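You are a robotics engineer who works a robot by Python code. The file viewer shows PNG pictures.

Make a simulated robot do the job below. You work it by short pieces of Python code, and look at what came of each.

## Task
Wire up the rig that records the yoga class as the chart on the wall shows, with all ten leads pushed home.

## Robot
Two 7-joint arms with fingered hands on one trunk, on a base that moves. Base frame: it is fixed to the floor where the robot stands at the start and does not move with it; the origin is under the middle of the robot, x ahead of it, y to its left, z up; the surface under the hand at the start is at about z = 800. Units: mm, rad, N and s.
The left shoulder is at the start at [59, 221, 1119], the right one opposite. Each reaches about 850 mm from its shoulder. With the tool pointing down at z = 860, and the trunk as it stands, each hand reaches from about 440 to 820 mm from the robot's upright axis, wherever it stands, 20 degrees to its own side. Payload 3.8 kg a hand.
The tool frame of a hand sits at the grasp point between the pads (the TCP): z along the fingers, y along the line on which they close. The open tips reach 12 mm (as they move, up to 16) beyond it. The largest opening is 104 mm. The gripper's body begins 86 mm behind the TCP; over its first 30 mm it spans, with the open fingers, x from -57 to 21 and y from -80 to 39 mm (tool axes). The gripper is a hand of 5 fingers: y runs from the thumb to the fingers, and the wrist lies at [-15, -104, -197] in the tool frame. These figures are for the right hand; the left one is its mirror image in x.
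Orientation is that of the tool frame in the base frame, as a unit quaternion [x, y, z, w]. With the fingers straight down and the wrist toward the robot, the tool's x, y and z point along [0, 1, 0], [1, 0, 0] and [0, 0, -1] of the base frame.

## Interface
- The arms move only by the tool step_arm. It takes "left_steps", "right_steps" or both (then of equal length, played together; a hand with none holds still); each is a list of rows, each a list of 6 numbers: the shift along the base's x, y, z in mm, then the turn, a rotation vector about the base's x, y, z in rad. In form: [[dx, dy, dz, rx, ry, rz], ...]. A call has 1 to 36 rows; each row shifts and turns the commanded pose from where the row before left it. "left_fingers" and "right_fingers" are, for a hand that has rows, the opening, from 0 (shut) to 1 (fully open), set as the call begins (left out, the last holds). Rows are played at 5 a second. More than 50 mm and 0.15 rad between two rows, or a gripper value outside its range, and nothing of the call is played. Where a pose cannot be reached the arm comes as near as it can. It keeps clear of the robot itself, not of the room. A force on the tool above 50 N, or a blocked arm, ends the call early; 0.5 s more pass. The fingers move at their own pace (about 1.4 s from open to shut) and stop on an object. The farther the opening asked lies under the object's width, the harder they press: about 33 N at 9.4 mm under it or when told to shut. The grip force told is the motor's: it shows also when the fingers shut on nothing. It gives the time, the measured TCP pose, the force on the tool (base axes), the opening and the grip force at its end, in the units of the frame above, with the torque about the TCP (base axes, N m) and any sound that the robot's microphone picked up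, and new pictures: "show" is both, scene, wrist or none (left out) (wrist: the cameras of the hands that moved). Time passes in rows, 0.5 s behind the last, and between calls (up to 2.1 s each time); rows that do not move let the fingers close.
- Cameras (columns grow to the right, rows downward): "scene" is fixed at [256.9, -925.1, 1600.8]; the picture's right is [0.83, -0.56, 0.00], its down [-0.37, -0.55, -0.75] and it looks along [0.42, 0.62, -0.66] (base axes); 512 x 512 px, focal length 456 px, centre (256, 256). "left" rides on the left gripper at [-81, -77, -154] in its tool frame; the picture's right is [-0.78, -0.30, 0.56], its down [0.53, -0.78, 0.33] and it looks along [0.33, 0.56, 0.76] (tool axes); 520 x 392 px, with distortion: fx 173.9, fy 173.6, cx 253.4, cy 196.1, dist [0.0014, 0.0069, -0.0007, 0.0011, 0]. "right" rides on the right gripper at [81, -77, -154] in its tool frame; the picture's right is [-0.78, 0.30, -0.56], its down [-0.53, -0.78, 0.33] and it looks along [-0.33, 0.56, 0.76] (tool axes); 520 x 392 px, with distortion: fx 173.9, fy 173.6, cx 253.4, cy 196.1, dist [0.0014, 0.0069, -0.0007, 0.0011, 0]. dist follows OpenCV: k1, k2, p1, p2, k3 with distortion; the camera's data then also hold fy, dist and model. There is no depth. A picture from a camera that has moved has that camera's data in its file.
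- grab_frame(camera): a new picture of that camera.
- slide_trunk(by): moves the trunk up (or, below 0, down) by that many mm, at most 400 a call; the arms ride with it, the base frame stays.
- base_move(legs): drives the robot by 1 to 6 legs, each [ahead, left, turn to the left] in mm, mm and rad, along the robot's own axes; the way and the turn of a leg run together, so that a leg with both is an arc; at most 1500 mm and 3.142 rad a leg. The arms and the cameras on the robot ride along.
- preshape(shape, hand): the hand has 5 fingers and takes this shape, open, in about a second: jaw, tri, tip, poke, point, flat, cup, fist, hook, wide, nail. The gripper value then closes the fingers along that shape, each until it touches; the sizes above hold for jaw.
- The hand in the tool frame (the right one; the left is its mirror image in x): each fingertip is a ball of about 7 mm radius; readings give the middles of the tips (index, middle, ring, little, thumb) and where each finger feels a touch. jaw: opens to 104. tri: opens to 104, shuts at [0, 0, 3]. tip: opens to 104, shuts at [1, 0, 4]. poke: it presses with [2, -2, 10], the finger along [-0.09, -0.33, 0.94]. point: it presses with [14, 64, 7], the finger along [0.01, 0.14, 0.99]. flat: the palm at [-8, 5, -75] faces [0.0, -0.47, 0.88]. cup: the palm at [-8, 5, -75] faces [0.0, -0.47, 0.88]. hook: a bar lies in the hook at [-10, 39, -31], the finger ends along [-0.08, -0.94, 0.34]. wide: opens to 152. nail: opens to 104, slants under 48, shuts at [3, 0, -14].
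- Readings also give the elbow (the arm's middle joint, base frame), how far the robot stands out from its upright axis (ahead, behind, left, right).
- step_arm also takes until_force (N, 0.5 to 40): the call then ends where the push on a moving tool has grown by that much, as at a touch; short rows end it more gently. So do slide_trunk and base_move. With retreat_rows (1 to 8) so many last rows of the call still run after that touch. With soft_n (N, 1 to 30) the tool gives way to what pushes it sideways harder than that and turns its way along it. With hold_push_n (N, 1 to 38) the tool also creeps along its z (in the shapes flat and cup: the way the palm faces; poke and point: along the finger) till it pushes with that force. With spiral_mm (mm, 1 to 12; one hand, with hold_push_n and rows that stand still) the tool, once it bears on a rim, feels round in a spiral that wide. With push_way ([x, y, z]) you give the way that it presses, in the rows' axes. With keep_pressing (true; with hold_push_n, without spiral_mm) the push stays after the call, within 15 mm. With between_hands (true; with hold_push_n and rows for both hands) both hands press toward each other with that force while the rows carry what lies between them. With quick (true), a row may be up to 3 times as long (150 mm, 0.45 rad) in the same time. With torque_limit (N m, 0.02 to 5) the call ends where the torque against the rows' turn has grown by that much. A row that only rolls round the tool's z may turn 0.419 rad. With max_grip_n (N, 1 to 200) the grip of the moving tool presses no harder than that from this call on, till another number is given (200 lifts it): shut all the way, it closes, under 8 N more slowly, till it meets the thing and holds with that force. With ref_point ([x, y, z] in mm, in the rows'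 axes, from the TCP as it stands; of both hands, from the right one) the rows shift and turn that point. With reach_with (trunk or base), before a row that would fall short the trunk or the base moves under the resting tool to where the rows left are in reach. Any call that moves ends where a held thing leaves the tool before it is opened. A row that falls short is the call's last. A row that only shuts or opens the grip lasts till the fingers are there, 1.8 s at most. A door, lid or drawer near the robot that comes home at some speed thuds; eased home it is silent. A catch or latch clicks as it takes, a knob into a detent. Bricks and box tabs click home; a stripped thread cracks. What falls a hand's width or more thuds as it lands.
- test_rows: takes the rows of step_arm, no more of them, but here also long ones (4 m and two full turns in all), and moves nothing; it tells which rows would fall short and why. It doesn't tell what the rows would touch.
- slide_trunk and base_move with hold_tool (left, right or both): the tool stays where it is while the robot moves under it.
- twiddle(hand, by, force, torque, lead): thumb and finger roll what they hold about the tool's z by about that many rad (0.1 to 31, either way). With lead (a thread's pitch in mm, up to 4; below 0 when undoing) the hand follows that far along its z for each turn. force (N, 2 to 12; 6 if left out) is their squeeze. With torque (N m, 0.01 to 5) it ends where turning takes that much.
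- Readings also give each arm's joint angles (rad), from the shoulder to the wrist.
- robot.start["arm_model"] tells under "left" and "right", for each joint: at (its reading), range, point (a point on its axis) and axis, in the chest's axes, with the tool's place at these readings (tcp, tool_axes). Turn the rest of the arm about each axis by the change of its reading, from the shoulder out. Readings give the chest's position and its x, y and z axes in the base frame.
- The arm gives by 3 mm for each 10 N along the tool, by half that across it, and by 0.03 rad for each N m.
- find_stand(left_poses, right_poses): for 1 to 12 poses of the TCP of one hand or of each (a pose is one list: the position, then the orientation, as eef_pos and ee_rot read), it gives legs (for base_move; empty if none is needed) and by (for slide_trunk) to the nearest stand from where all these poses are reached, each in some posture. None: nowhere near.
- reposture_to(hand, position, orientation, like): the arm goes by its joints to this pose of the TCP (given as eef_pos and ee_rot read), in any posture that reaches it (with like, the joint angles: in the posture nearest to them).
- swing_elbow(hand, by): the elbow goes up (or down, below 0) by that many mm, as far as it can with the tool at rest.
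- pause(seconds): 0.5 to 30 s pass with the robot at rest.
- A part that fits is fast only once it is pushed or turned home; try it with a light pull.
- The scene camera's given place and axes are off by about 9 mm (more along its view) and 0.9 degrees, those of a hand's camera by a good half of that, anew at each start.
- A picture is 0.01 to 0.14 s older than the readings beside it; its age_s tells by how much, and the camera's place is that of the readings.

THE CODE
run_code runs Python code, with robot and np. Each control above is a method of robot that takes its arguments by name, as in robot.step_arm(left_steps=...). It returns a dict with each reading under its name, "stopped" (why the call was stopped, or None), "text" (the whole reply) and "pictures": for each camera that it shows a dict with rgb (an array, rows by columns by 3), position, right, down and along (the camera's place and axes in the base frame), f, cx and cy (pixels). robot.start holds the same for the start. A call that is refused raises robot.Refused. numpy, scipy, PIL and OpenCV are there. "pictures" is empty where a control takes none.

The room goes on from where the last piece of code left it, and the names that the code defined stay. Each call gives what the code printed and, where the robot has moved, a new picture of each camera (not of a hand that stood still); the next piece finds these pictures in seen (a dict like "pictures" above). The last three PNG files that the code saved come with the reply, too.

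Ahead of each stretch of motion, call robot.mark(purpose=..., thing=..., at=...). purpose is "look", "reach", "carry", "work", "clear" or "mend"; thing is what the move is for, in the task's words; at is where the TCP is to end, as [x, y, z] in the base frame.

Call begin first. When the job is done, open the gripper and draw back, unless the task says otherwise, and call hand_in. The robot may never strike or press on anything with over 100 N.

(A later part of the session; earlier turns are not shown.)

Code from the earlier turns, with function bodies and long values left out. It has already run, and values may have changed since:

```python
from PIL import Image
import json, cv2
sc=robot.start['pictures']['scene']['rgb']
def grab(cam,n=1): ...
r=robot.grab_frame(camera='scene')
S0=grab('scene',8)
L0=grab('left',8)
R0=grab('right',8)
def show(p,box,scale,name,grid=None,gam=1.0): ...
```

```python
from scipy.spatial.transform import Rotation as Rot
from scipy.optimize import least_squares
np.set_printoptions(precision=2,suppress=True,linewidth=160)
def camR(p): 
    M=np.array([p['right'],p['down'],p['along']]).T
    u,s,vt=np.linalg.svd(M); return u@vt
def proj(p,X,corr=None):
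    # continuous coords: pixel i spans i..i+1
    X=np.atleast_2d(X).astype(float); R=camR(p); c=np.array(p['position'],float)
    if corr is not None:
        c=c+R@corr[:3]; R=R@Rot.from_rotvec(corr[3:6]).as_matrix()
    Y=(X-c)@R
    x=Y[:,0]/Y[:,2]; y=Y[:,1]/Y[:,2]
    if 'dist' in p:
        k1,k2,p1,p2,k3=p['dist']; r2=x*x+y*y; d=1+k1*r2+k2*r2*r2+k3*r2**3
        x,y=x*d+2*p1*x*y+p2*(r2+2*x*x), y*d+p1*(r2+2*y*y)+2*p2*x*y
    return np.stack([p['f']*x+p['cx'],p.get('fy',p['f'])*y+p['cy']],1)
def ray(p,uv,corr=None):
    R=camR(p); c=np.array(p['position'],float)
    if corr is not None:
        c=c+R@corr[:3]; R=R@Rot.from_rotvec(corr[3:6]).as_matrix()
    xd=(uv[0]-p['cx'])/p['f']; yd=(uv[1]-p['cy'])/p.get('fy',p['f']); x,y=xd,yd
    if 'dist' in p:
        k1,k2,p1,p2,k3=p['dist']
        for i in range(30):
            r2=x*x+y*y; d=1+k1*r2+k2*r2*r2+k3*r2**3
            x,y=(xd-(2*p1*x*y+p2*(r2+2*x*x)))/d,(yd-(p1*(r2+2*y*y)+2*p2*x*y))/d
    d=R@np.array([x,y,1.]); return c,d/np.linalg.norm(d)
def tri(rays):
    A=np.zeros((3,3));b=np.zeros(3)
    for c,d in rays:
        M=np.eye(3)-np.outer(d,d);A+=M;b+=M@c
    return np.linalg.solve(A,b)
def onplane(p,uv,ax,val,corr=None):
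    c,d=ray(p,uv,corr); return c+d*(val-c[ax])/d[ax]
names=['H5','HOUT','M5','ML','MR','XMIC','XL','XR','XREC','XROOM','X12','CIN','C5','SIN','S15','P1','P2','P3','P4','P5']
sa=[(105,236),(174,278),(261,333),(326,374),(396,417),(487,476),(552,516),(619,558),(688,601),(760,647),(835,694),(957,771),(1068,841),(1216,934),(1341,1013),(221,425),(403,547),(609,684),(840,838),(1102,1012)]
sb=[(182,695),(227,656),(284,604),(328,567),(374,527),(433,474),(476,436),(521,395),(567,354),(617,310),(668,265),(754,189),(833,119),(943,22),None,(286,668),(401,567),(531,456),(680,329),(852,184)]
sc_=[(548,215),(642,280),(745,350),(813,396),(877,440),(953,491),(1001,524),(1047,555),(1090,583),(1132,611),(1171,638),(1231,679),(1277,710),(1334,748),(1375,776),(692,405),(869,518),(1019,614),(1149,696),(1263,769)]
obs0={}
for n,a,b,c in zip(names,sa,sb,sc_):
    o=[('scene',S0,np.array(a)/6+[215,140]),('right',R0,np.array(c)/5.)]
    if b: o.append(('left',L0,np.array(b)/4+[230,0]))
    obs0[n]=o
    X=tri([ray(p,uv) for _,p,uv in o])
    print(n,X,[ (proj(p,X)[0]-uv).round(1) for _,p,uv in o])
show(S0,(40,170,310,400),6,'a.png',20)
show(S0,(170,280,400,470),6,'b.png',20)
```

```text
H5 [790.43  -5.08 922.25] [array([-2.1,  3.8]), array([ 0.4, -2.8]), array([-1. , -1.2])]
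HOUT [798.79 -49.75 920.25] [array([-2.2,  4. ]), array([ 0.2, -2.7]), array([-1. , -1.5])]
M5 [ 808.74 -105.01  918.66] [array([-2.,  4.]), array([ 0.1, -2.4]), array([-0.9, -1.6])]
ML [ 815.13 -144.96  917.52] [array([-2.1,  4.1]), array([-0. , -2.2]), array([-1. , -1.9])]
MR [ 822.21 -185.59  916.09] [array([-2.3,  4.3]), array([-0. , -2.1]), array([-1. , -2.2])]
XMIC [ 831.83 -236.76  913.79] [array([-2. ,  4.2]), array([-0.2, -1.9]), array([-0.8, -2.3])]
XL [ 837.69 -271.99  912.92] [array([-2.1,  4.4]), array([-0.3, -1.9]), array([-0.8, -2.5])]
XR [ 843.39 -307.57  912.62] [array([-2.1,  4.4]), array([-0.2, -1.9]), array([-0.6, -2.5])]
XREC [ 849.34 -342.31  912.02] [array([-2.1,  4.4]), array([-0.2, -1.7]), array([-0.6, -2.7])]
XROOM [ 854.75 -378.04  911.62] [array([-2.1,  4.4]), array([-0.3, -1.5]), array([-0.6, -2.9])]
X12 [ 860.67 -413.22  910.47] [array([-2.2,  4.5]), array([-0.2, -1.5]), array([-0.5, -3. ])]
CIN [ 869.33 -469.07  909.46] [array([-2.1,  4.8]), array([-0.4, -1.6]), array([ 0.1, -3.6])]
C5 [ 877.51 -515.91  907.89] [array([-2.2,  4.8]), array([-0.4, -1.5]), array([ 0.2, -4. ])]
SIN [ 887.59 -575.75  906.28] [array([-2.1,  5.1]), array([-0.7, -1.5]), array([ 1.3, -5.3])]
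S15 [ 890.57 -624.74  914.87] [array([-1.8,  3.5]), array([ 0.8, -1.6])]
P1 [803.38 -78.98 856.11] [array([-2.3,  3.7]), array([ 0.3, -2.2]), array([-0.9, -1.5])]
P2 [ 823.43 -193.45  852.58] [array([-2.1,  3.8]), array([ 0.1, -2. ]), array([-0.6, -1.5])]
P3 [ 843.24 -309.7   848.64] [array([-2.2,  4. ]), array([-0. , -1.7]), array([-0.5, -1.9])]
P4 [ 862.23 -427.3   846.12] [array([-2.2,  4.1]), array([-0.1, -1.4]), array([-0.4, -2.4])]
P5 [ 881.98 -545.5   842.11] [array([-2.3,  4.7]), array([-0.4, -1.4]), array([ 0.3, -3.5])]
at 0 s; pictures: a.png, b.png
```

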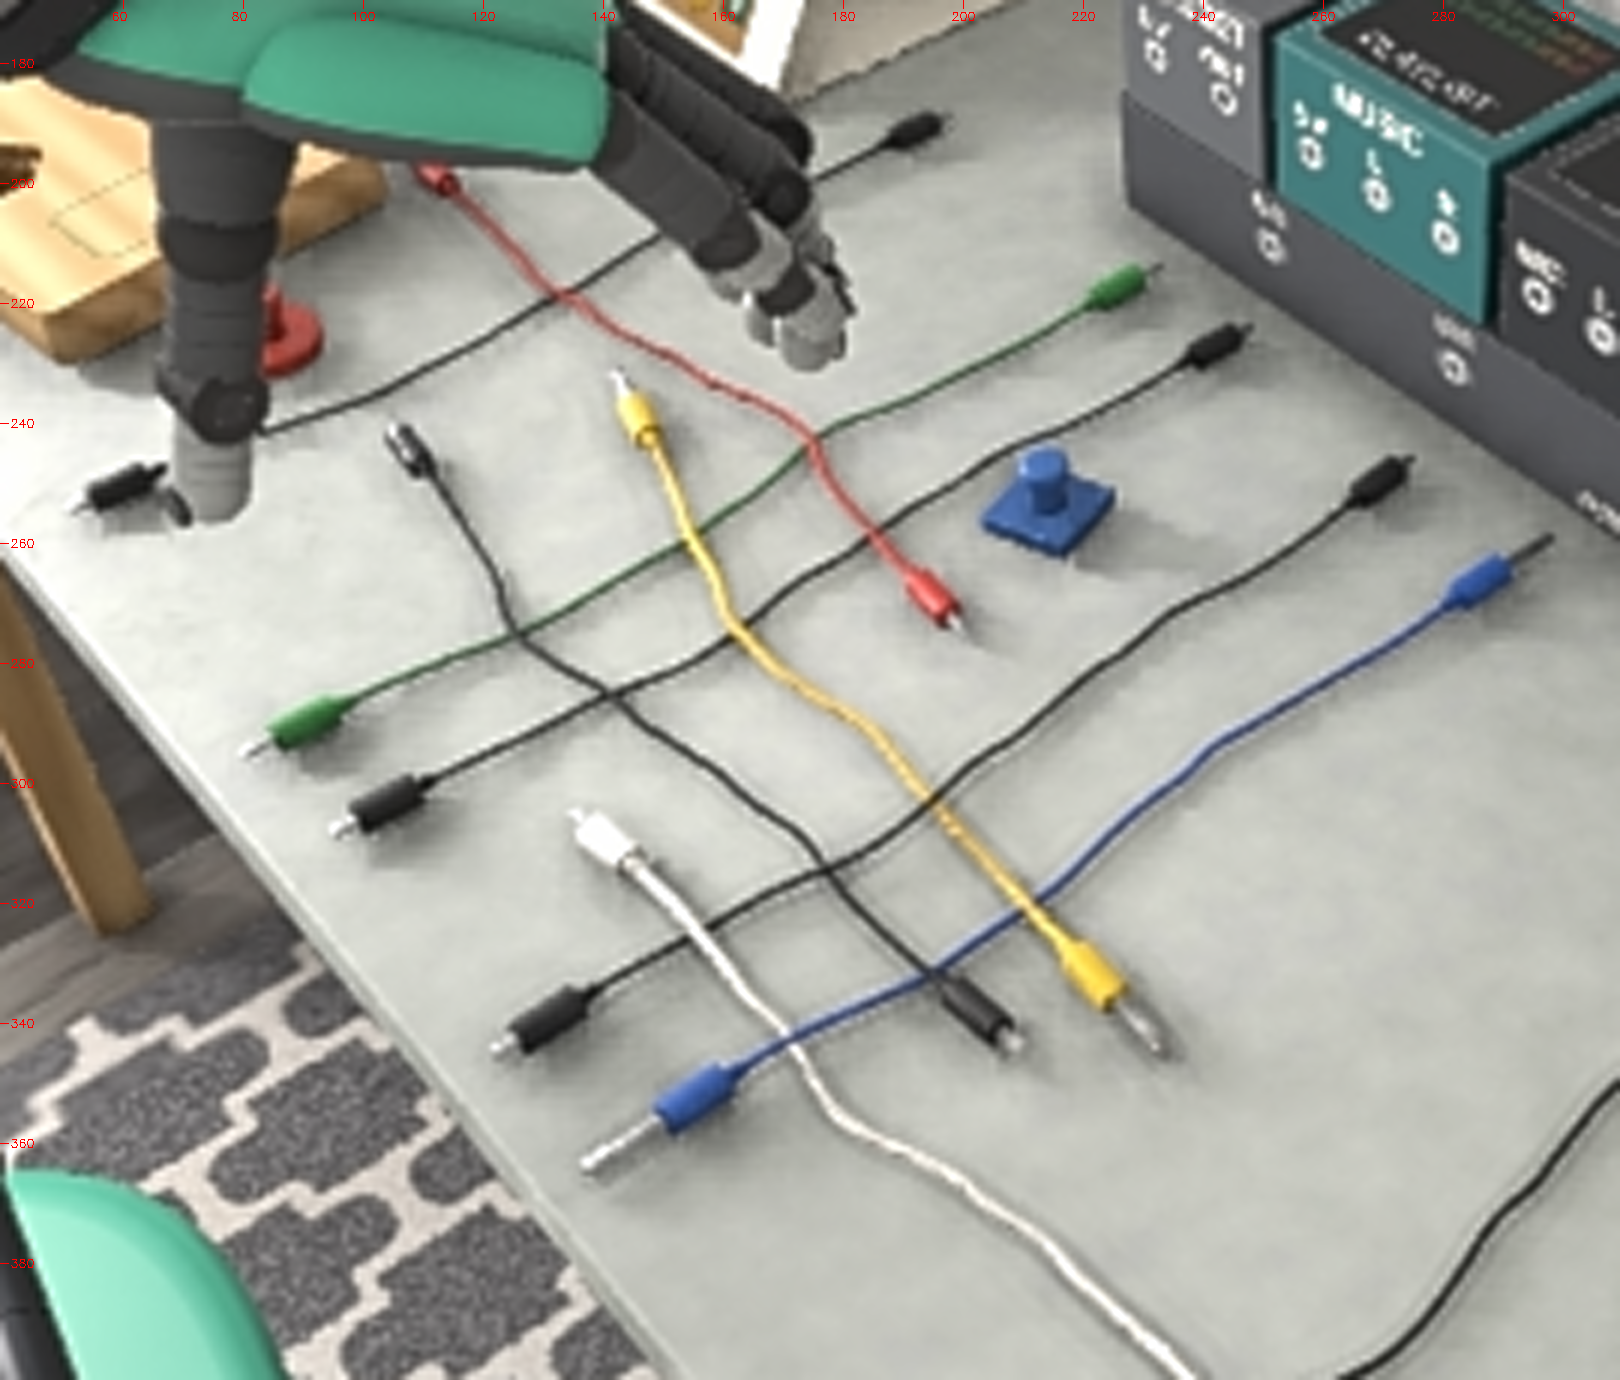

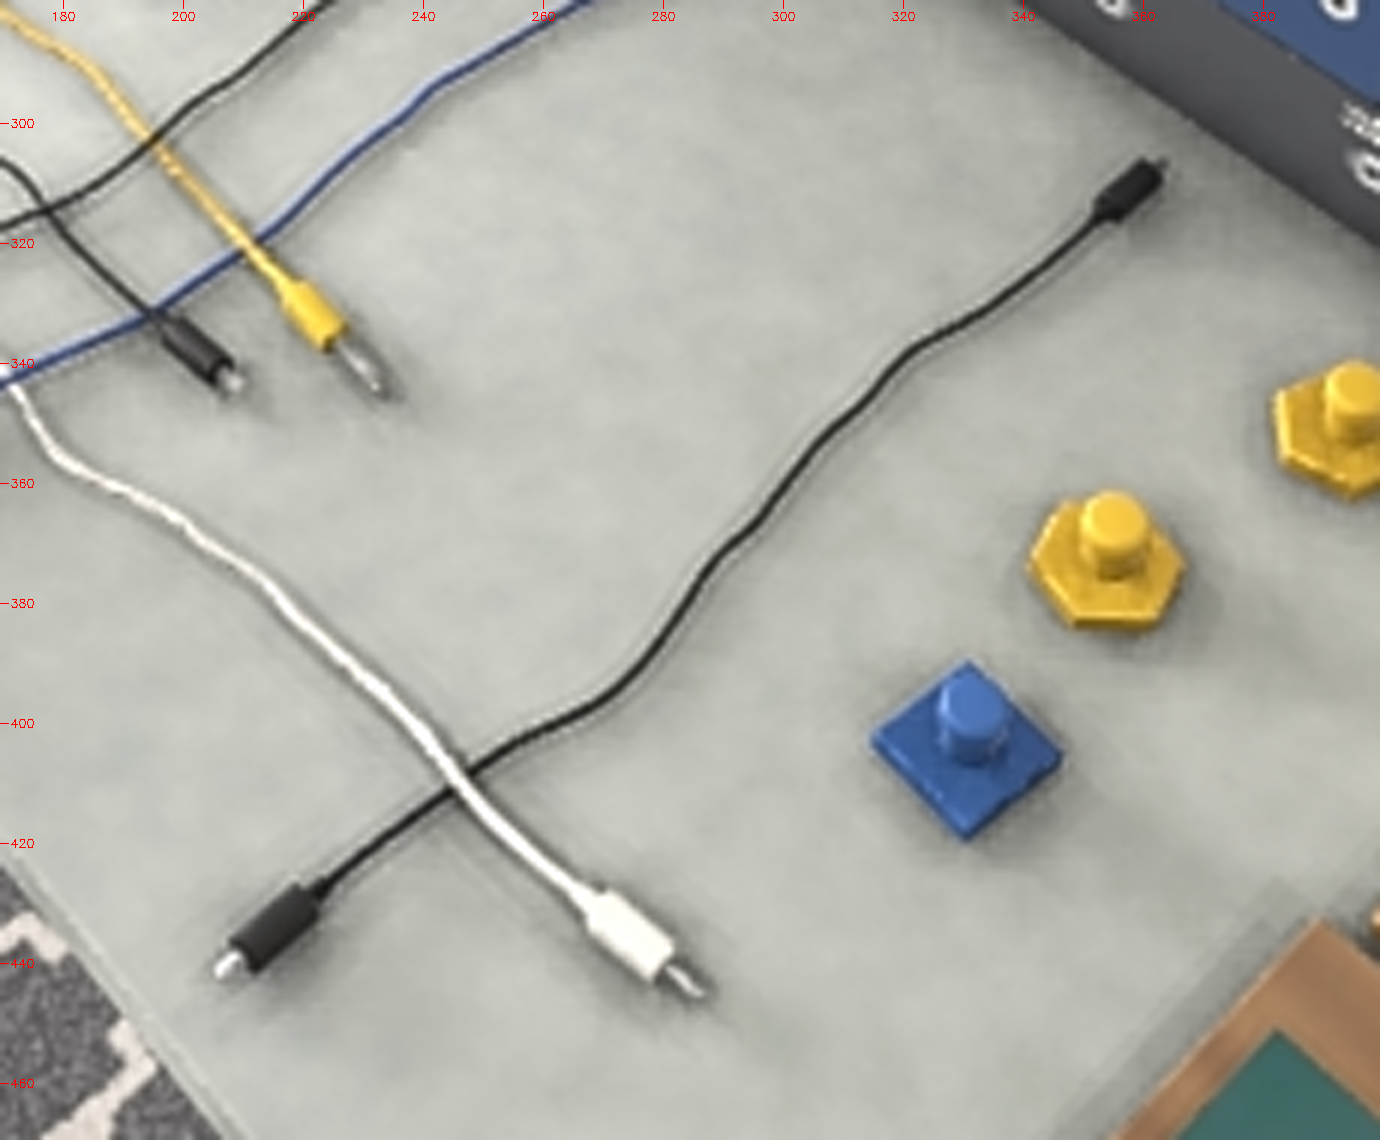

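```python
pa={'K1f':(915,130),'K1n':(120,486),'Gf':(1116,287),'Gn':(305,722),'K2f':(1213,347),'K2n':(386,803),'K3f':(1379,479),'K3n':(545,1018),'Bf':(1480,581),'Bn':(694,1098),'Rl':(436,178),'Rr':(932,596),'Yl':(636,416),'Yr':(1094,975),'K4l':(408,449),'K4r':(980,1013),'Wl':(603,841)}
pb={'K5f':(1129,191),'K5n':(275,928),'Wr':(631,935)}
pl={'K1f':(133,871),'K1n':(428,1426),'Gf':(281,760),'Gn':(740,1294),'K2f':(336,708),'K2n':(853,1234),'K3f':(462,615),'Bf':(555,557),'K5f':(815,323),'Rl':(120,1153),'Rr':(570,837),'Yl':(376,1022),'Yr':(1034,705),'K4l':(396,1181),'K4r':(1099,778),'Wl':(893,1048)}
pr={'K1f':(204,199),'Gf':(561,424),'K2f':(673,485),'K2n':(172,996),'K3f':(843,596),'K3n':(519,1116),'Bf':(934,663),'Bn':(676,1121),'K5f':(1171,787),'K5n':(1034,1264),'Rr':(591,715),'Yl':(121,548),'Yr':(869,956),'K4r':(815,999),'Wl':(458,970),'Wr':(1162,1187)}
pobs={}
for k,v in pa.items(): pobs.setdefault(k,[]).append(('scene',S0,np.array(v)/6+[40,170]))
for k,v in pb.items(): pobs.setdefault(k,[]).append(('scene',S0,np.array(v)/6+[170,280]))
for k,v in pl.items(): pobs.setdefault(k,[]).append(('left',L0,np.array(v)/4+[230,0]))
for k,v in pr.items(): pobs.setdefault(k,[]).append(('right',R0,np.array(v)/5))
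pn=list(pobs)
def unpack(x):
    C={'scene':x[0:6],'left':x[6:12],'right':x[12:18]}
    x0,th,zu,zl,dl,zp=x[18:24]
    n=np.array([np.cos(th),np.sin(th),0]); t=np.array([-np.sin(th),np.cos(th),0])
    S={}
    for i,k in enumerate(names):
        S[k]=n*(x0+(dl if k[0]=='P' else 0))+t*x[24+i]+np.array([0,0,zl if k[0]=='P' else zu])
    P={k:np.array([x[44+2*i],x[45+2*i],zp]) for i,k in enumerate(pn)}
    return C,S,P
def res(x):
    C,S,P=unpack(x); r=[]
    for k in names:
        for c,p,uv in obs0[k]: r+=list((proj(p,S[k],C[c])[0]-uv)/0.25)
    for k in pn:
        for c,p,uv in pobs[k]: r+=list((proj(p,P[k],C[c])[0]-uv)/0.5)
    r+=list(C['scene']/[5,5,8,.009,.009,.009])
    for c in('left','right'): r+=list(C[c]/[3,3,4,.005,.005,.005])
    return np.array(r)
x=np.zeros(84); x[18:24]=[780,0.165,915,850,0,806]
for i,k in enumerate(names): x[24+i]=-130-40*i if i<15 else -200-120*(i-15)
for i,k in enumerate(pn): x[44+2*i:46+2*i]=onplane(pobs[k][0][1],pobs[k][0][2],2,806)[:2]
sol=least_squares(res,x,x_scale='jac'); C,S,P=unpack(sol.x)
print(sol.cost,len(sol.fun)); print({k:np.r_[v[:3],v[3:]*1000] for k,v in C.items()}); print(sol.x[18:24],sol.x[19]*57.3)
cov=np.linalg.inv(sol.jac.T@sol.jac); print(np.sqrt(np.diag(cov))[18:26])
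for i,k in enumerate(names): print(k,S[k],round(sol.x[24+i],1))
for k in pn: print(k,P[k])
```

```text
42.74449332994099 240
{'scene': array([  6.21,   4.22,  11.3 , -11.88,  -6.13,   6.38]), 'left': array([-2.49,  3.74, -7.94,  9.77,  3.83, -0.69]), 'right': array([ 1.09, -0.92,  5.29, -1.27,  0.91,  1.03])}
[788.78   0.14 907.8  843.61  -0.54 814.55] 8.152359424902299
[5.15 0.   4.76 5.26 0.39 5.42 3.56 3.3 ]
H5 [797.53  -4.86 907.8 ] -117.9
HOUT [804.25 -51.83 907.8 ] -165.3
M5 [ 812.43 -108.91  907.8 ] -223.0
ML [ 818.28 -149.74  907.8 ] -264.3
MR [ 824.24 -191.32  907.8 ] -306.3
XMIC [ 831.71 -243.49  907.8 ] -359.0
XL [ 836.8  -279.03  907.8 ] -394.9
XR [ 841.93 -314.84  907.8 ] -431.0
XREC [ 846.94 -349.85  907.8 ] -466.4
XROOM [ 852.08 -385.74  907.8 ] -502.7
X12 [ 857.14 -421.    907.8 ] -538.3
CIN [ 865.06 -476.33  907.8 ] -594.2
C5 [ 871.74 -522.94  907.8 ] -641.3
SIN [ 880.08 -581.18  907.8 ] -700.1
S15 [ 886.87 -628.59  907.8 ] -748.0
P1 [808.02 -81.89 843.61] -195.6
P2 [ 824.84 -199.33  843.61] -314.3
P3 [ 841.72 -317.14  843.61] -433.3
P4 [ 858.62 -435.19  843.61] -552.5
P5 [ 875.35 -551.97  843.61] -670.5
K1f [734.86 131.82 814.55]
K1n [328.62  87.25 814.55]
Gf [751.66 -36.04 814.55]
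Gn [348.36 -92.91 814.55]
K2f [765.37 -97.69 814.55]
K2n [ 359.55 -151.44  814.55]
K3f [ 774.8  -214.59  814.55]
K3n [ 370.47 -282.8   814.55]
Bf [ 773.31 -288.34  814.55]
Bn [ 399.48 -342.19  814.55]
Rl [523.81 230.65 814.55]
Rr [ 583.67 -170.13  814.55]
Yl [530.14   3.92 814.55]
Yr [ 538.75 -375.05  814.55]
K4l [440.59  39.79 814.55]
K4r [ 497.39 -364.33  814.55]
Wl [ 420.87 -218.45  814.55]
K5f [ 817.73 -493.8   814.55]
K5n [ 414.05 -561.69  814.55]
Wr [ 499.49 -622.68  814.55]
at 0 s; pictures: none, as the robot has not moved
```

```python
AM=robot.start['arm_model']
def rodr(a,q):
    K=np.array([[0,-a[2],a[1]],[a[2],0,-a[0]],[-a[1],a[0],0]]); return np.eye(3)+np.sin(q)*K+(1-np.cos(q))*K@K
AMn={h:dict(at=np.array(m['at']),rng=np.array(m['range']),pt=np.array(m['point']),ax=np.array([np.array(a)/np.linalg.norm(a) for a in m['axis']]),tcp=np.array(m['tcp']),R=Rot.from_matrix(np.array(m['tool_axes']).T).as_matrix()) for h,m in AM.items()}
def fk(h,q,full=False):
    m=AMn[h]; R=np.eye(3); t=np.zeros(3); pts=[];axs=[]
    for i in range(7):
        pts.append(R@m['pt'][i]+t); axs.append(R@m['ax'][i])
        Ri=rodr(m['ax'][i],q[i]-m['at'][i]); ti=m['pt'][i]-Ri@m['pt'][i]
        t=R@ti+t; R=R@Ri
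    p=R@m['tcp']+t; Rt=R@m['R']
    return (p,Rt,np.array(pts),np.array(axs)) if full else (p,Rt)
st=robot.start
cp=np.array(st['chest position']); cR=np.array(st['chest axes']).T
for h in('left','right'):
    p,R=fk(h,st[h+'_joint angles']); print(cp+cR@p,st[h+'_eef_pos'],Rot.from_matrix(cR@R).as_quat())
    p,R,pts,axs=fk(h,np.zeros(7),True); print(p,pts,axs,R,sep='\n')
# table edge, box tops
for uv in [(0/6+40,555/6+170),(690/6+40,1380/6+170),(232,511)]:
    X=onplane(S0,uv,2,808,C['scene']); print('edge',X, X@[np.cos(.1423),np.sin(.1423),0])
th=sol.x[19]; nn=np.array([np.cos(th),np.sin(th),0]); tt=np.array([-np.sin(th),np.cos(th),0])
def onface(p,uv,corr,u0=788.8):
    c,d=ray(p,uv,corr); X=c+d*(u0-c@nn)/(d@nn); return np.array([X@nn,X@tt,X[2]])
for k,uv in {'headset TL':(72,125),'music TR':(440,345),'mixer TR':(895,615),'cam TR':(1160,768),'spk TL':(1248,595),'spk TR':(1535,750),'rail BR':(1350,1245),'rail TR':(1395,1128),'rail BL':(78,385)}.items():
    print(k,onface(S0,np.array(uv)/6+[215,140],C['scene']))
```

```text
[ 527.19  -14.71 1189.49] [527.7, -13.2, 1194.6] [ 0.71  0.71 -0.    0.  ]
[   5.61  206.04 -845.73]
[[  40.7   152.2    -5.5 ]
 [  40.71  221.2    -5.51]
 [  40.72  221.28  -93.09]
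 [  70.44  221.24 -297.48]
 [  40.83  221.17 -402.4 ]
 [  40.83  221.15 -625.38]
 [  40.85  221.13 -680.42]]
[[ 0. -1.  0.]
 [ 1.  0.  0.]
 [-0.  0.  1.]
 [ 0. -1.  0.]
 [-0.  0.  1.]
 [ 0. -1.  0.]
 [-0.  0.  1.]]
[[-0.   0.8 -0.6]
 [ 1.  -0.  -0. ]
 [-0.  -0.6 -0.8]]
[ 365.04 -472.04 1225.8 ] [364.8, -471.5, 1230.3] [ 0.71  0.71  0.   -0.  ]
[   5.68 -206.08 -846.  ]
[[  40.7  -151.9    -5.5 ]
 [  40.7  -221.     -5.5 ]
 [  40.69 -221.04  -93.06]
 [  70.33 -221.04 -297.46]
 [  40.79 -221.02 -402.46]
 [  40.95 -221.03 -625.52]
 [  40.95 -221.12 -680.56]]
[[ 0. -1.  0.]
 [-1.  0. -0.]
 [ 0. -0. -1.]
 [-0. -1.  0.]
 [ 0. -0. -1.]
 [-0. -1.  0.]
 [ 0. -0. -1.]]
[[ 0.   0.8 -0.6]
 [ 1.  -0.  -0. ]
 [-0.  -0.6 -0.8]]
edge [274.84  80.06 808.  ] 283.4201038299751
edge [ 354.17 -435.44  808.  ] 288.8370096590386
edge [ 373.54 -681.94  808.  ] 273.05425064225216
headset TL [788.8  -97.87 956.  ]
music TR [ 788.8  -329.6   956.51]
mixer TR [ 788.8  -556.32  957.83]
cam TR [ 788.8  -665.33  960.13]
spk TL [ 788.8  -676.42 1041.88]
spk TR [ 788.8  -771.38 1042.42]
rail BR [ 788.8  -778.94  813.32]
rail TR [ 788.8  -777.27  875.32]
rail BL [788.8  -90.54 809.88]
at 0 s; pictures: none, as the robot has not moved
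```

```python
robot.mark(purpose='reach',thing='black lead',at=[817,-494,815])
r=robot.preshape(shape='tip',hand='right'); print(r['text'])
s=grab('scene',2); w=grab('right',3)
show(s,(0,100,220,300),6,'a.png'); show(w,(150,100,400,330),5,'b.png')
```

```text
time: 0.9
left_eef_pos: [525.6, -14.0, 1197.8]
left_ee_rot: [0.707, 0.707, 0.0, 0.0]
left_force: [0.4, 0.3, -0.4]
left_torque: [0.0, 0.02, 0.0]
left_finger_gap: 103.7
left_finger_force: 0.2
left_shape: jaw
left_fingertips: [[-6.2, 58.3, 3.5], [10.5, 58.4, 4.5], [28.2, 59.7, -0.6], [43.4, 56.9, -18.8], [0.0, -58.8, 1.6]]
left_joint angles: [2.126, 0.279, -1.236, 1.45, -1.859, 1.791, -2.046]
left_elbow: [324.3, 274.2, 1234.2]
right_eef_pos: [363.8, -471.4, 1235.4]
right_ee_rot: [0.707, 0.707, 0.0, -0.001]
right_force: [0.1, 0.4, 0.7]
right_torque: [-0.01, -0.01, -0.06]
right_finger_gap: 103.1
right_finger_force: 0.1
right_shape: tip
right_fingertips: [[0.8, 58.0, 3.1], [-8.6, -4.3, -42.8], [-24.9, -6.2, -49.8], [-35.5, -9.1, -55.7], [0.5, -59.3, 1.8]]
right_joint angles: [0.574, 1.627, 0.555, 1.709, 1.67, -1.871, 0.175]
right_elbow: [70.7, -512.7, 1158.1]
trunk travel left (down, up): [-200.0, 256.0]
robot x, y, heading: [1.4, 2.5, -0.003]
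stands out: [603.0, 317.0, 348.0, 569.0]
chest position: [20.4, -0.4, 1132.5]
chest axes: [[0.9851, 0.0, -0.172], [0.0, 1.0, 0.0001], [0.172, -0.0001, 0.9851]]
at 1 s; pictures: scene, right, left, a.png, b.png
```

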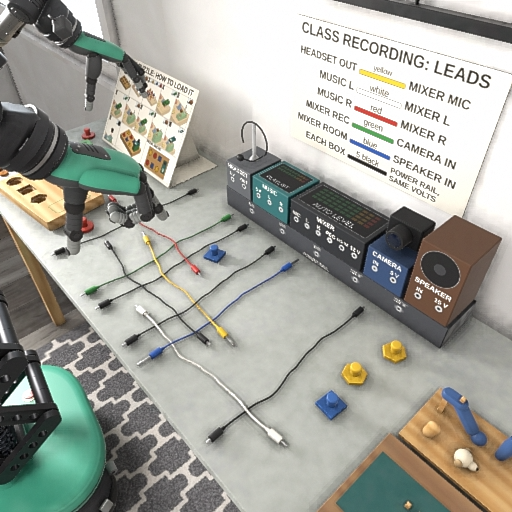

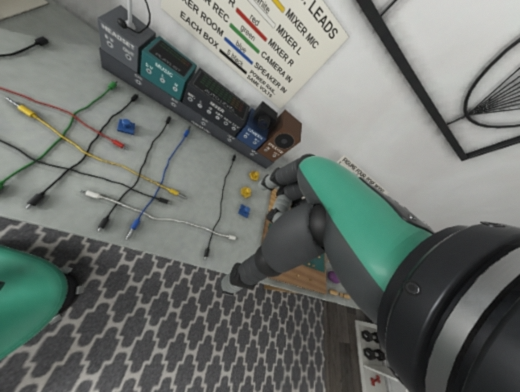

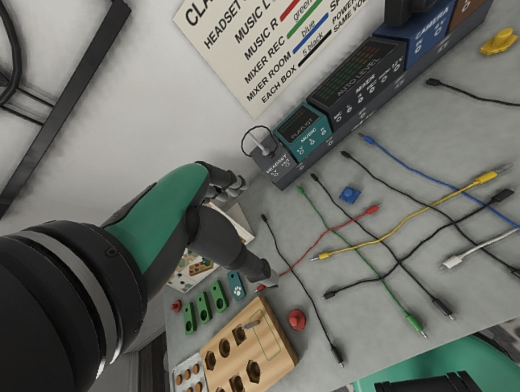

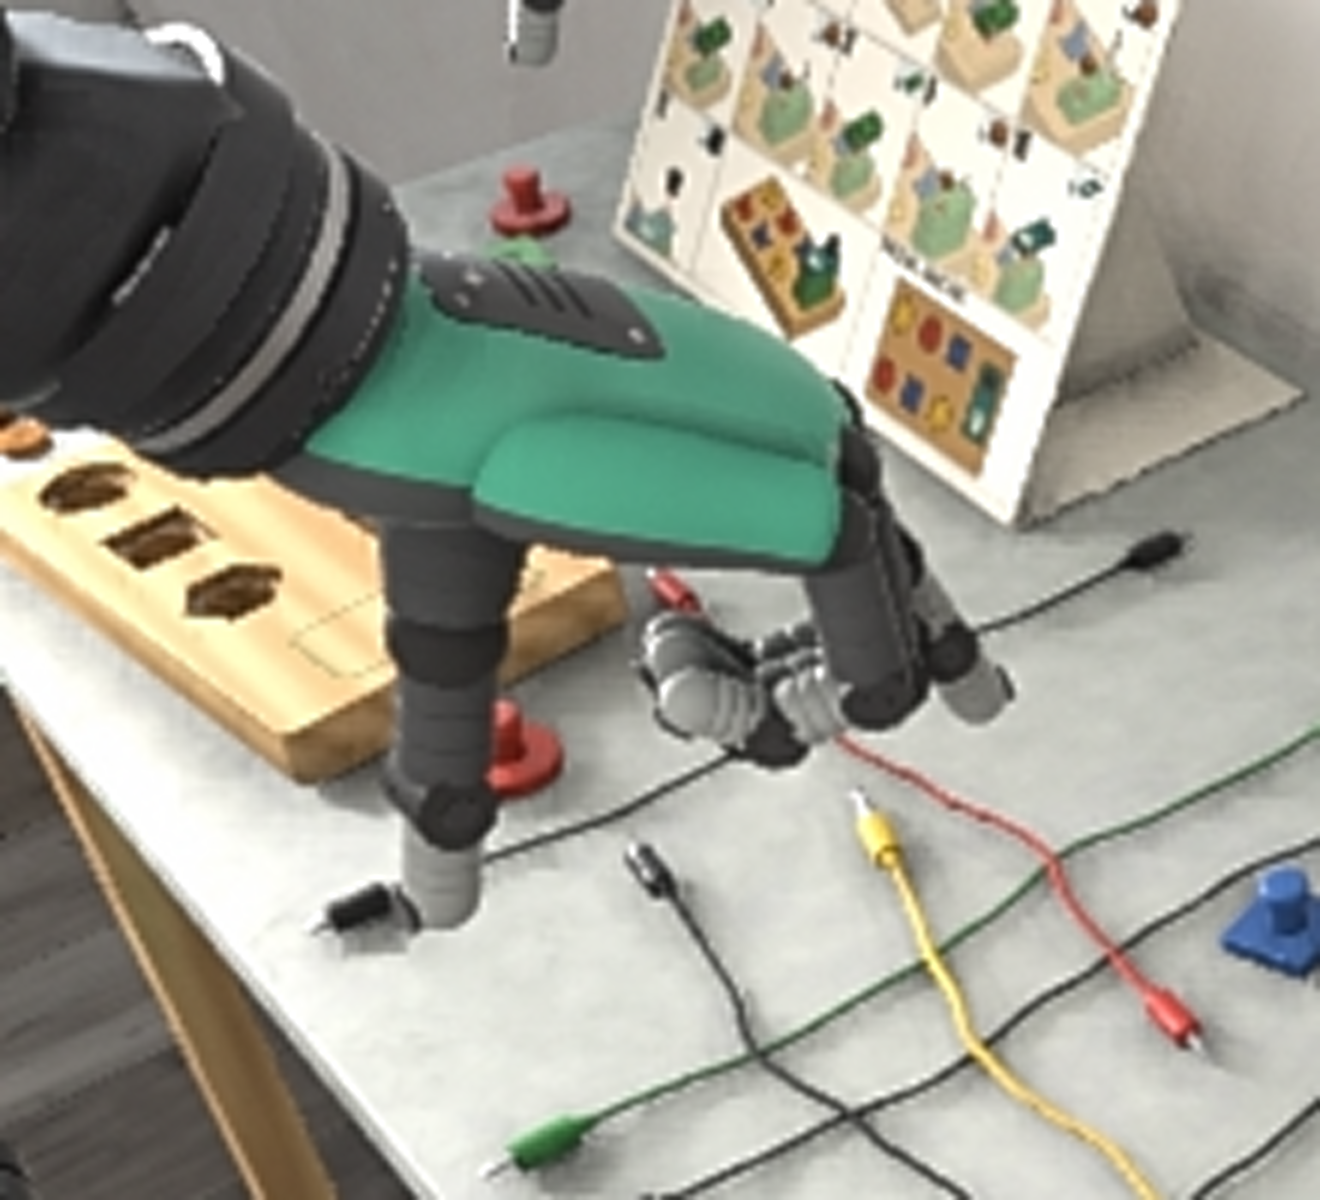

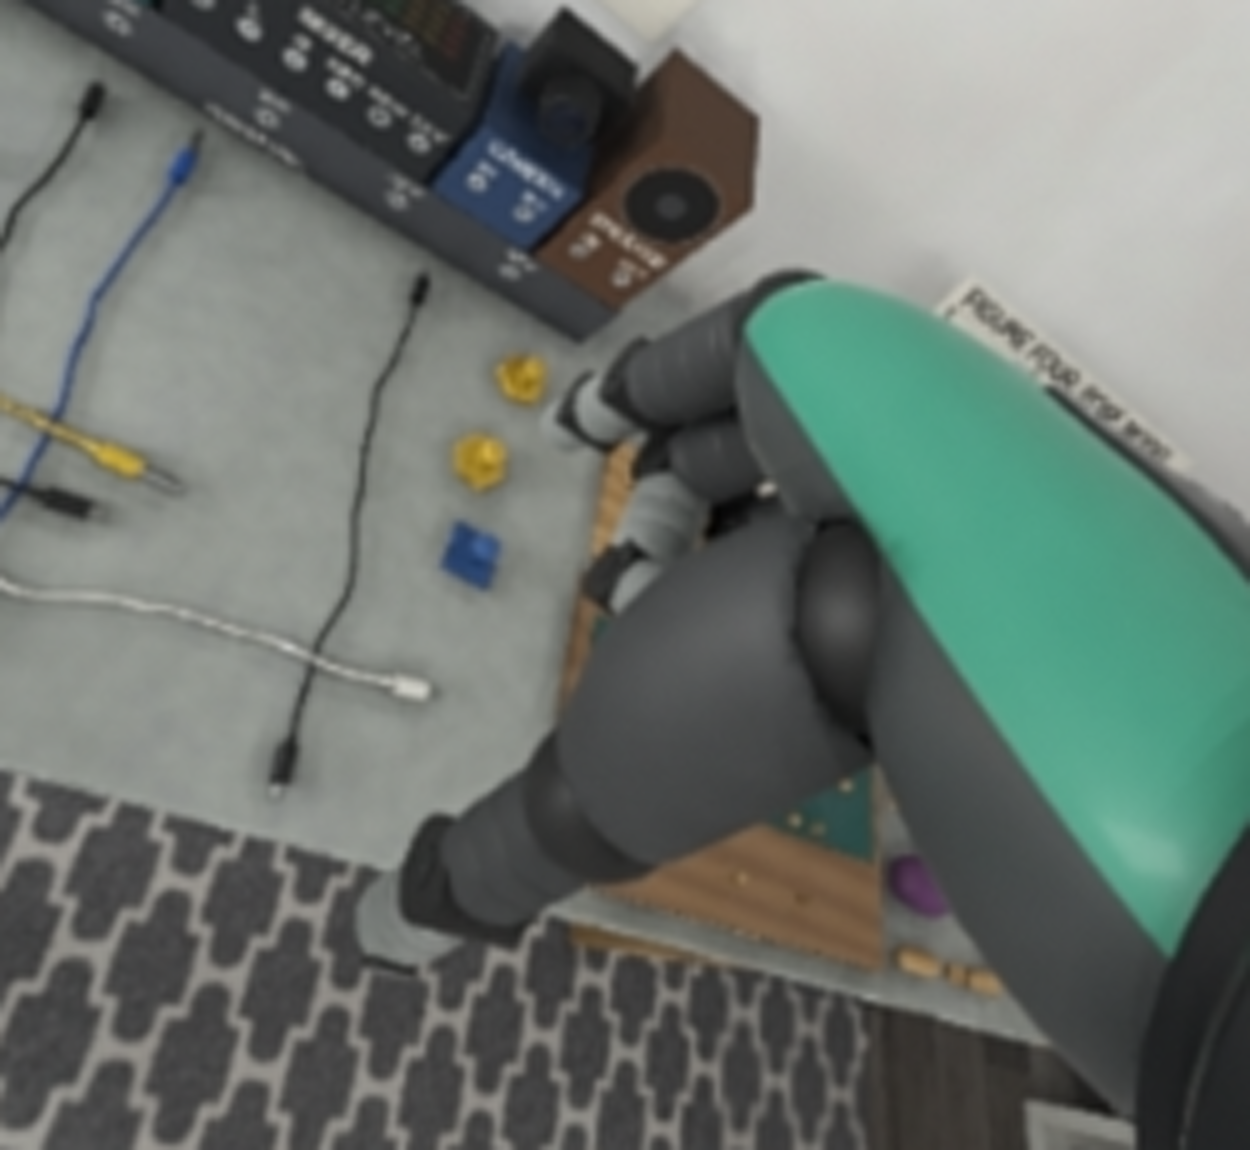

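```python
for uv in [(60,418),(20,350),(3,300),(35,352),(104,440)]:
    print(uv,[onplane(S0,uv,1,y,C['scene']) for y in(-60,-110)])
def RX(a): c,s=np.cos(a),np.sin(a); return np.array([[1,0,0],[0,c,-s],[0,s,c]])
def RY(a): c,s=np.cos(a),np.sin(a); return np.array([[c,0,s],[0,1,0],[-s,0,c]])
def RZ(a): c,s=np.cos(a),np.sin(a); return np.array([[c,-s,0],[s,c,0],[0,0,1]])
Z0={h:fk(h,np.zeros(7),True) for h in AMn}
def toolR(h,yaw,tilt,roll=0):
    a=np.array([np.cos(yaw),np.sin(yaw),0]); up=np.array([0,0,1.])
    z=a*np.sin(tilt)-up*np.cos(tilt); x=a*np.cos(tilt)+up*np.sin(tilt)
    if h=='left': x=-x
    R=np.array([x,np.cross(z,x),z]).T
    return Rot.from_rotvec(a*roll).as_matrix()@R
PH=np.linspace(-np.pi,np.pi,73)[:-1]
def ikall(h,p,R,cp,cR):
    """all swivel solutions: returns Q (n,7), margin (n), elbow (n,3) base frame, reach slack"""
    p0,R0,pts,axs=Z0[h]; s=1 if h=='left' else -1
    pc=cR.T@(p-cp+[0,0,-4.8]); Rc=cR.T@R
    Sh=pts[1];E0=pts[3];W0=pts[5]
    W=pc+Rc@(R0.T@(W0-p0)); d=np.linalg.norm(W-Sh)
    u=E0-Sh; f=W0-E0; lu=np.linalg.norm(u); lf=np.linalg.norm(f)
    slack=lu+lf-d
    if slack<=0.5: return None,None,None,slack
    off=np.arctan2(u[0],-u[2])+np.arctan2(-f[0],-f[2])
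    q4=np.arccos(np.clip((d*d-lu*lu-lf*lf)/(2*lu*lf),-1,1))+off
    w=u+RY(-q4)@f; dn=(W-Sh)/d
    Rb=Rot.align_vectors([dn],[w/np.linalg.norm(w)])[0]
    Rs=Rot.from_rotvec(np.outer(PH,dn))*Rb
    e=Rs.as_euler('YXZ'); out=[];El=[]
    Rw=(Rs*Rot.from_matrix(RY(-q4))).inv()*Rot.from_matrix(Rc@R0.T); ew=Rw.as_euler('ZYZ')
    wrap=lambda a:(a+np.pi)%(2*np.pi)-np.pi
    El0=cp+(Sh+Rs.apply(u))@cR.T
    for e1 in (e,np.c_[e[:,0]+np.pi,np.pi-e[:,1],e[:,2]+np.pi]):
        for e2 in (ew,np.c_[ew[:,0]+np.pi,-ew[:,1],ew[:,2]+np.pi]):
            out.append(wrap(np.c_[-e1[:,0],s*e1[:,1],s*e1[:,2],np.full(len(PH),q4),s*e2[:,0],-e2[:,1],s*e2[:,2]])); El.append(El0)
    Q=np.vstack(out); El=np.vstack(El); rg=AMn[h]['rng']
    mar=np.minimum(Q-rg[:,0],rg[:,1]-Q).min(1)
    return Q,mar,El,slack
import warnings; warnings.filterwarnings('ignore')
h='right'
Q,mar,El,sl=ikall(h,np.array(st[h+'_eef_pos']),Rot.from_quat(st[h+'_ee_rot']).as_matrix(),cp,cR)
i=np.argmin(np.abs(Q-st[h+'_joint angles']).sum(1)); print(Q[i],El[i],sl)
def feas(h,p,R,cp_=cp,cR_=cR,branch=None):
    Q,mar,El,sl=ikall(h,np.array(p,float),R,cp_,cR_)
    if Q is None: return -9,None
    s=1 if h=='left' else -1
    ok=(El[:,2]>900)&(s*((El-cp_)@cR_[:,1])>170)
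    if branch: ok&=(np.sign(Q[:,5])==branch)
    if not ok.any(): return -8,None
    i=np.argmax(np.where(ok,mar,-99)); return mar[i],Q[i]
for tilt in (30,):
  for X in (300,400,500,600,700):
    for Y in (0,-200,-400):
        print(tilt,X,Y,' '.join('%4.1f'%feas('right',[X,Y,815],toolR('right',np.radians(a),np.radians(tilt)),branch=-1)[0] for a in range(-90,271,30)))
```

```text
(60, 418) [array([153.9 , -60.  , 368.35]), array([ 160.34, -110.  ,  439.07])]
(20, 350) [array([154.88, -60.  , 692.85]), array([ 161.26, -110.  ,  744.78])]
(3, 300) [array([175.87, -60.  , 857.31]), array([ 181.04, -110.  ,  899.72])]
(35, 352) [array([180.65, -60.  , 664.72]), array([ 185.55, -110.  ,  718.28])]
(104, 440) [array([230.54, -60.  , 143.96]), array([ 232.55, -110.  ,  227.66])]
[ 0.87  1.64  0.24  1.72  1.69 -1.84  0.17] [  63.75 -512.09 1160.12] 172.76645315425833
30 300 0  0.3 -0.1 -0.3 -0.1  0.1 -0.0 -0.1  0.0  0.3  0.6  0.7  0.5  0.3
30 300 -200  0.4  0.3  0.2 -0.1 -0.2 -0.3 -0.1  0.1  0.3  0.5  0.5  0.4  0.4
30 300 -400  0.3  0.2 -0.0 -0.1 -0.1  0.1  0.4  0.6  0.5  0.4  0.4  0.3  0.3
30 400 0 -8.0 -8.0 -0.1  0.2  0.2  0.2  0.2  0.4  0.7  0.8  0.5  0.3 -8.0
30 400 -200  0.3  0.3  0.3  0.2 -0.0 -0.0  0.2  0.4  0.7  0.6  0.5  0.3  0.3
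30 400 -400  0.2  0.2  0.3  0.1  0.1  0.3  0.6  0.8  0.6  0.4  0.2  0.2  0.2
30 500 0 -9.0 -8.0 -8.0  0.1  0.2  0.5  0.5  0.7  1.0  0.6 -9.0 -9.0 -9.0
30 500 -200  0.2  0.2  0.3  0.1  0.3  0.3  0.5  0.8  0.7  0.5  0.2  0.1  0.2
30 500 -400  0.2  0.2  0.1  0.4  0.4  0.6  0.9  0.8  0.4 -9.0 -9.0  0.1  0.2
30 600 0 -9.0 -9.0 -9.0  0.1  0.4  0.8  0.9  1.0  0.6 -9.0 -9.0 -9.0 -9.0
30 600 -200 -9.0  0.0 -0.0  0.2  0.6  0.7  0.9  1.0  0.5 -9.0 -9.0 -9.0 -9.0
30 600 -400 -9.0  0.2  0.2  0.5  0.8  0.9  1.1  0.3 -9.0 -9.0 -9.0 -9.0 -9.0
30 700 0 -9.0 -9.0 -9.0 -9.0  0.5  0.7  0.8 -9.0 -9.0 -9.0 -9.0 -9.0 -9.0
30 700 -200 -9.0 -9.0 -9.0  0.4  0.8  1.1  1.0 -9.0 -9.0 -9.0 -9.0 -9.0 -9.0
30 700 -400 -9.0 -9.0  0.5  0.7  1.1  1.1 -9.0 -9.0 -9.0 -9.0 -9.0 -9.0 -9.0
at 1 s; pictures: none, as the robot has not moved
```

```python
L1=grab('left',24)
show(L1,(280,180,400,290),12,'a.png',20,0.7)
show(L1,(390,160,520,290),11,'b.png',20,0.7)
show(S0,(115,235,225,355),12,'c.png',20,0.9)
```

```text
at 1 s; pictures: a.png, b.png, c.png
```

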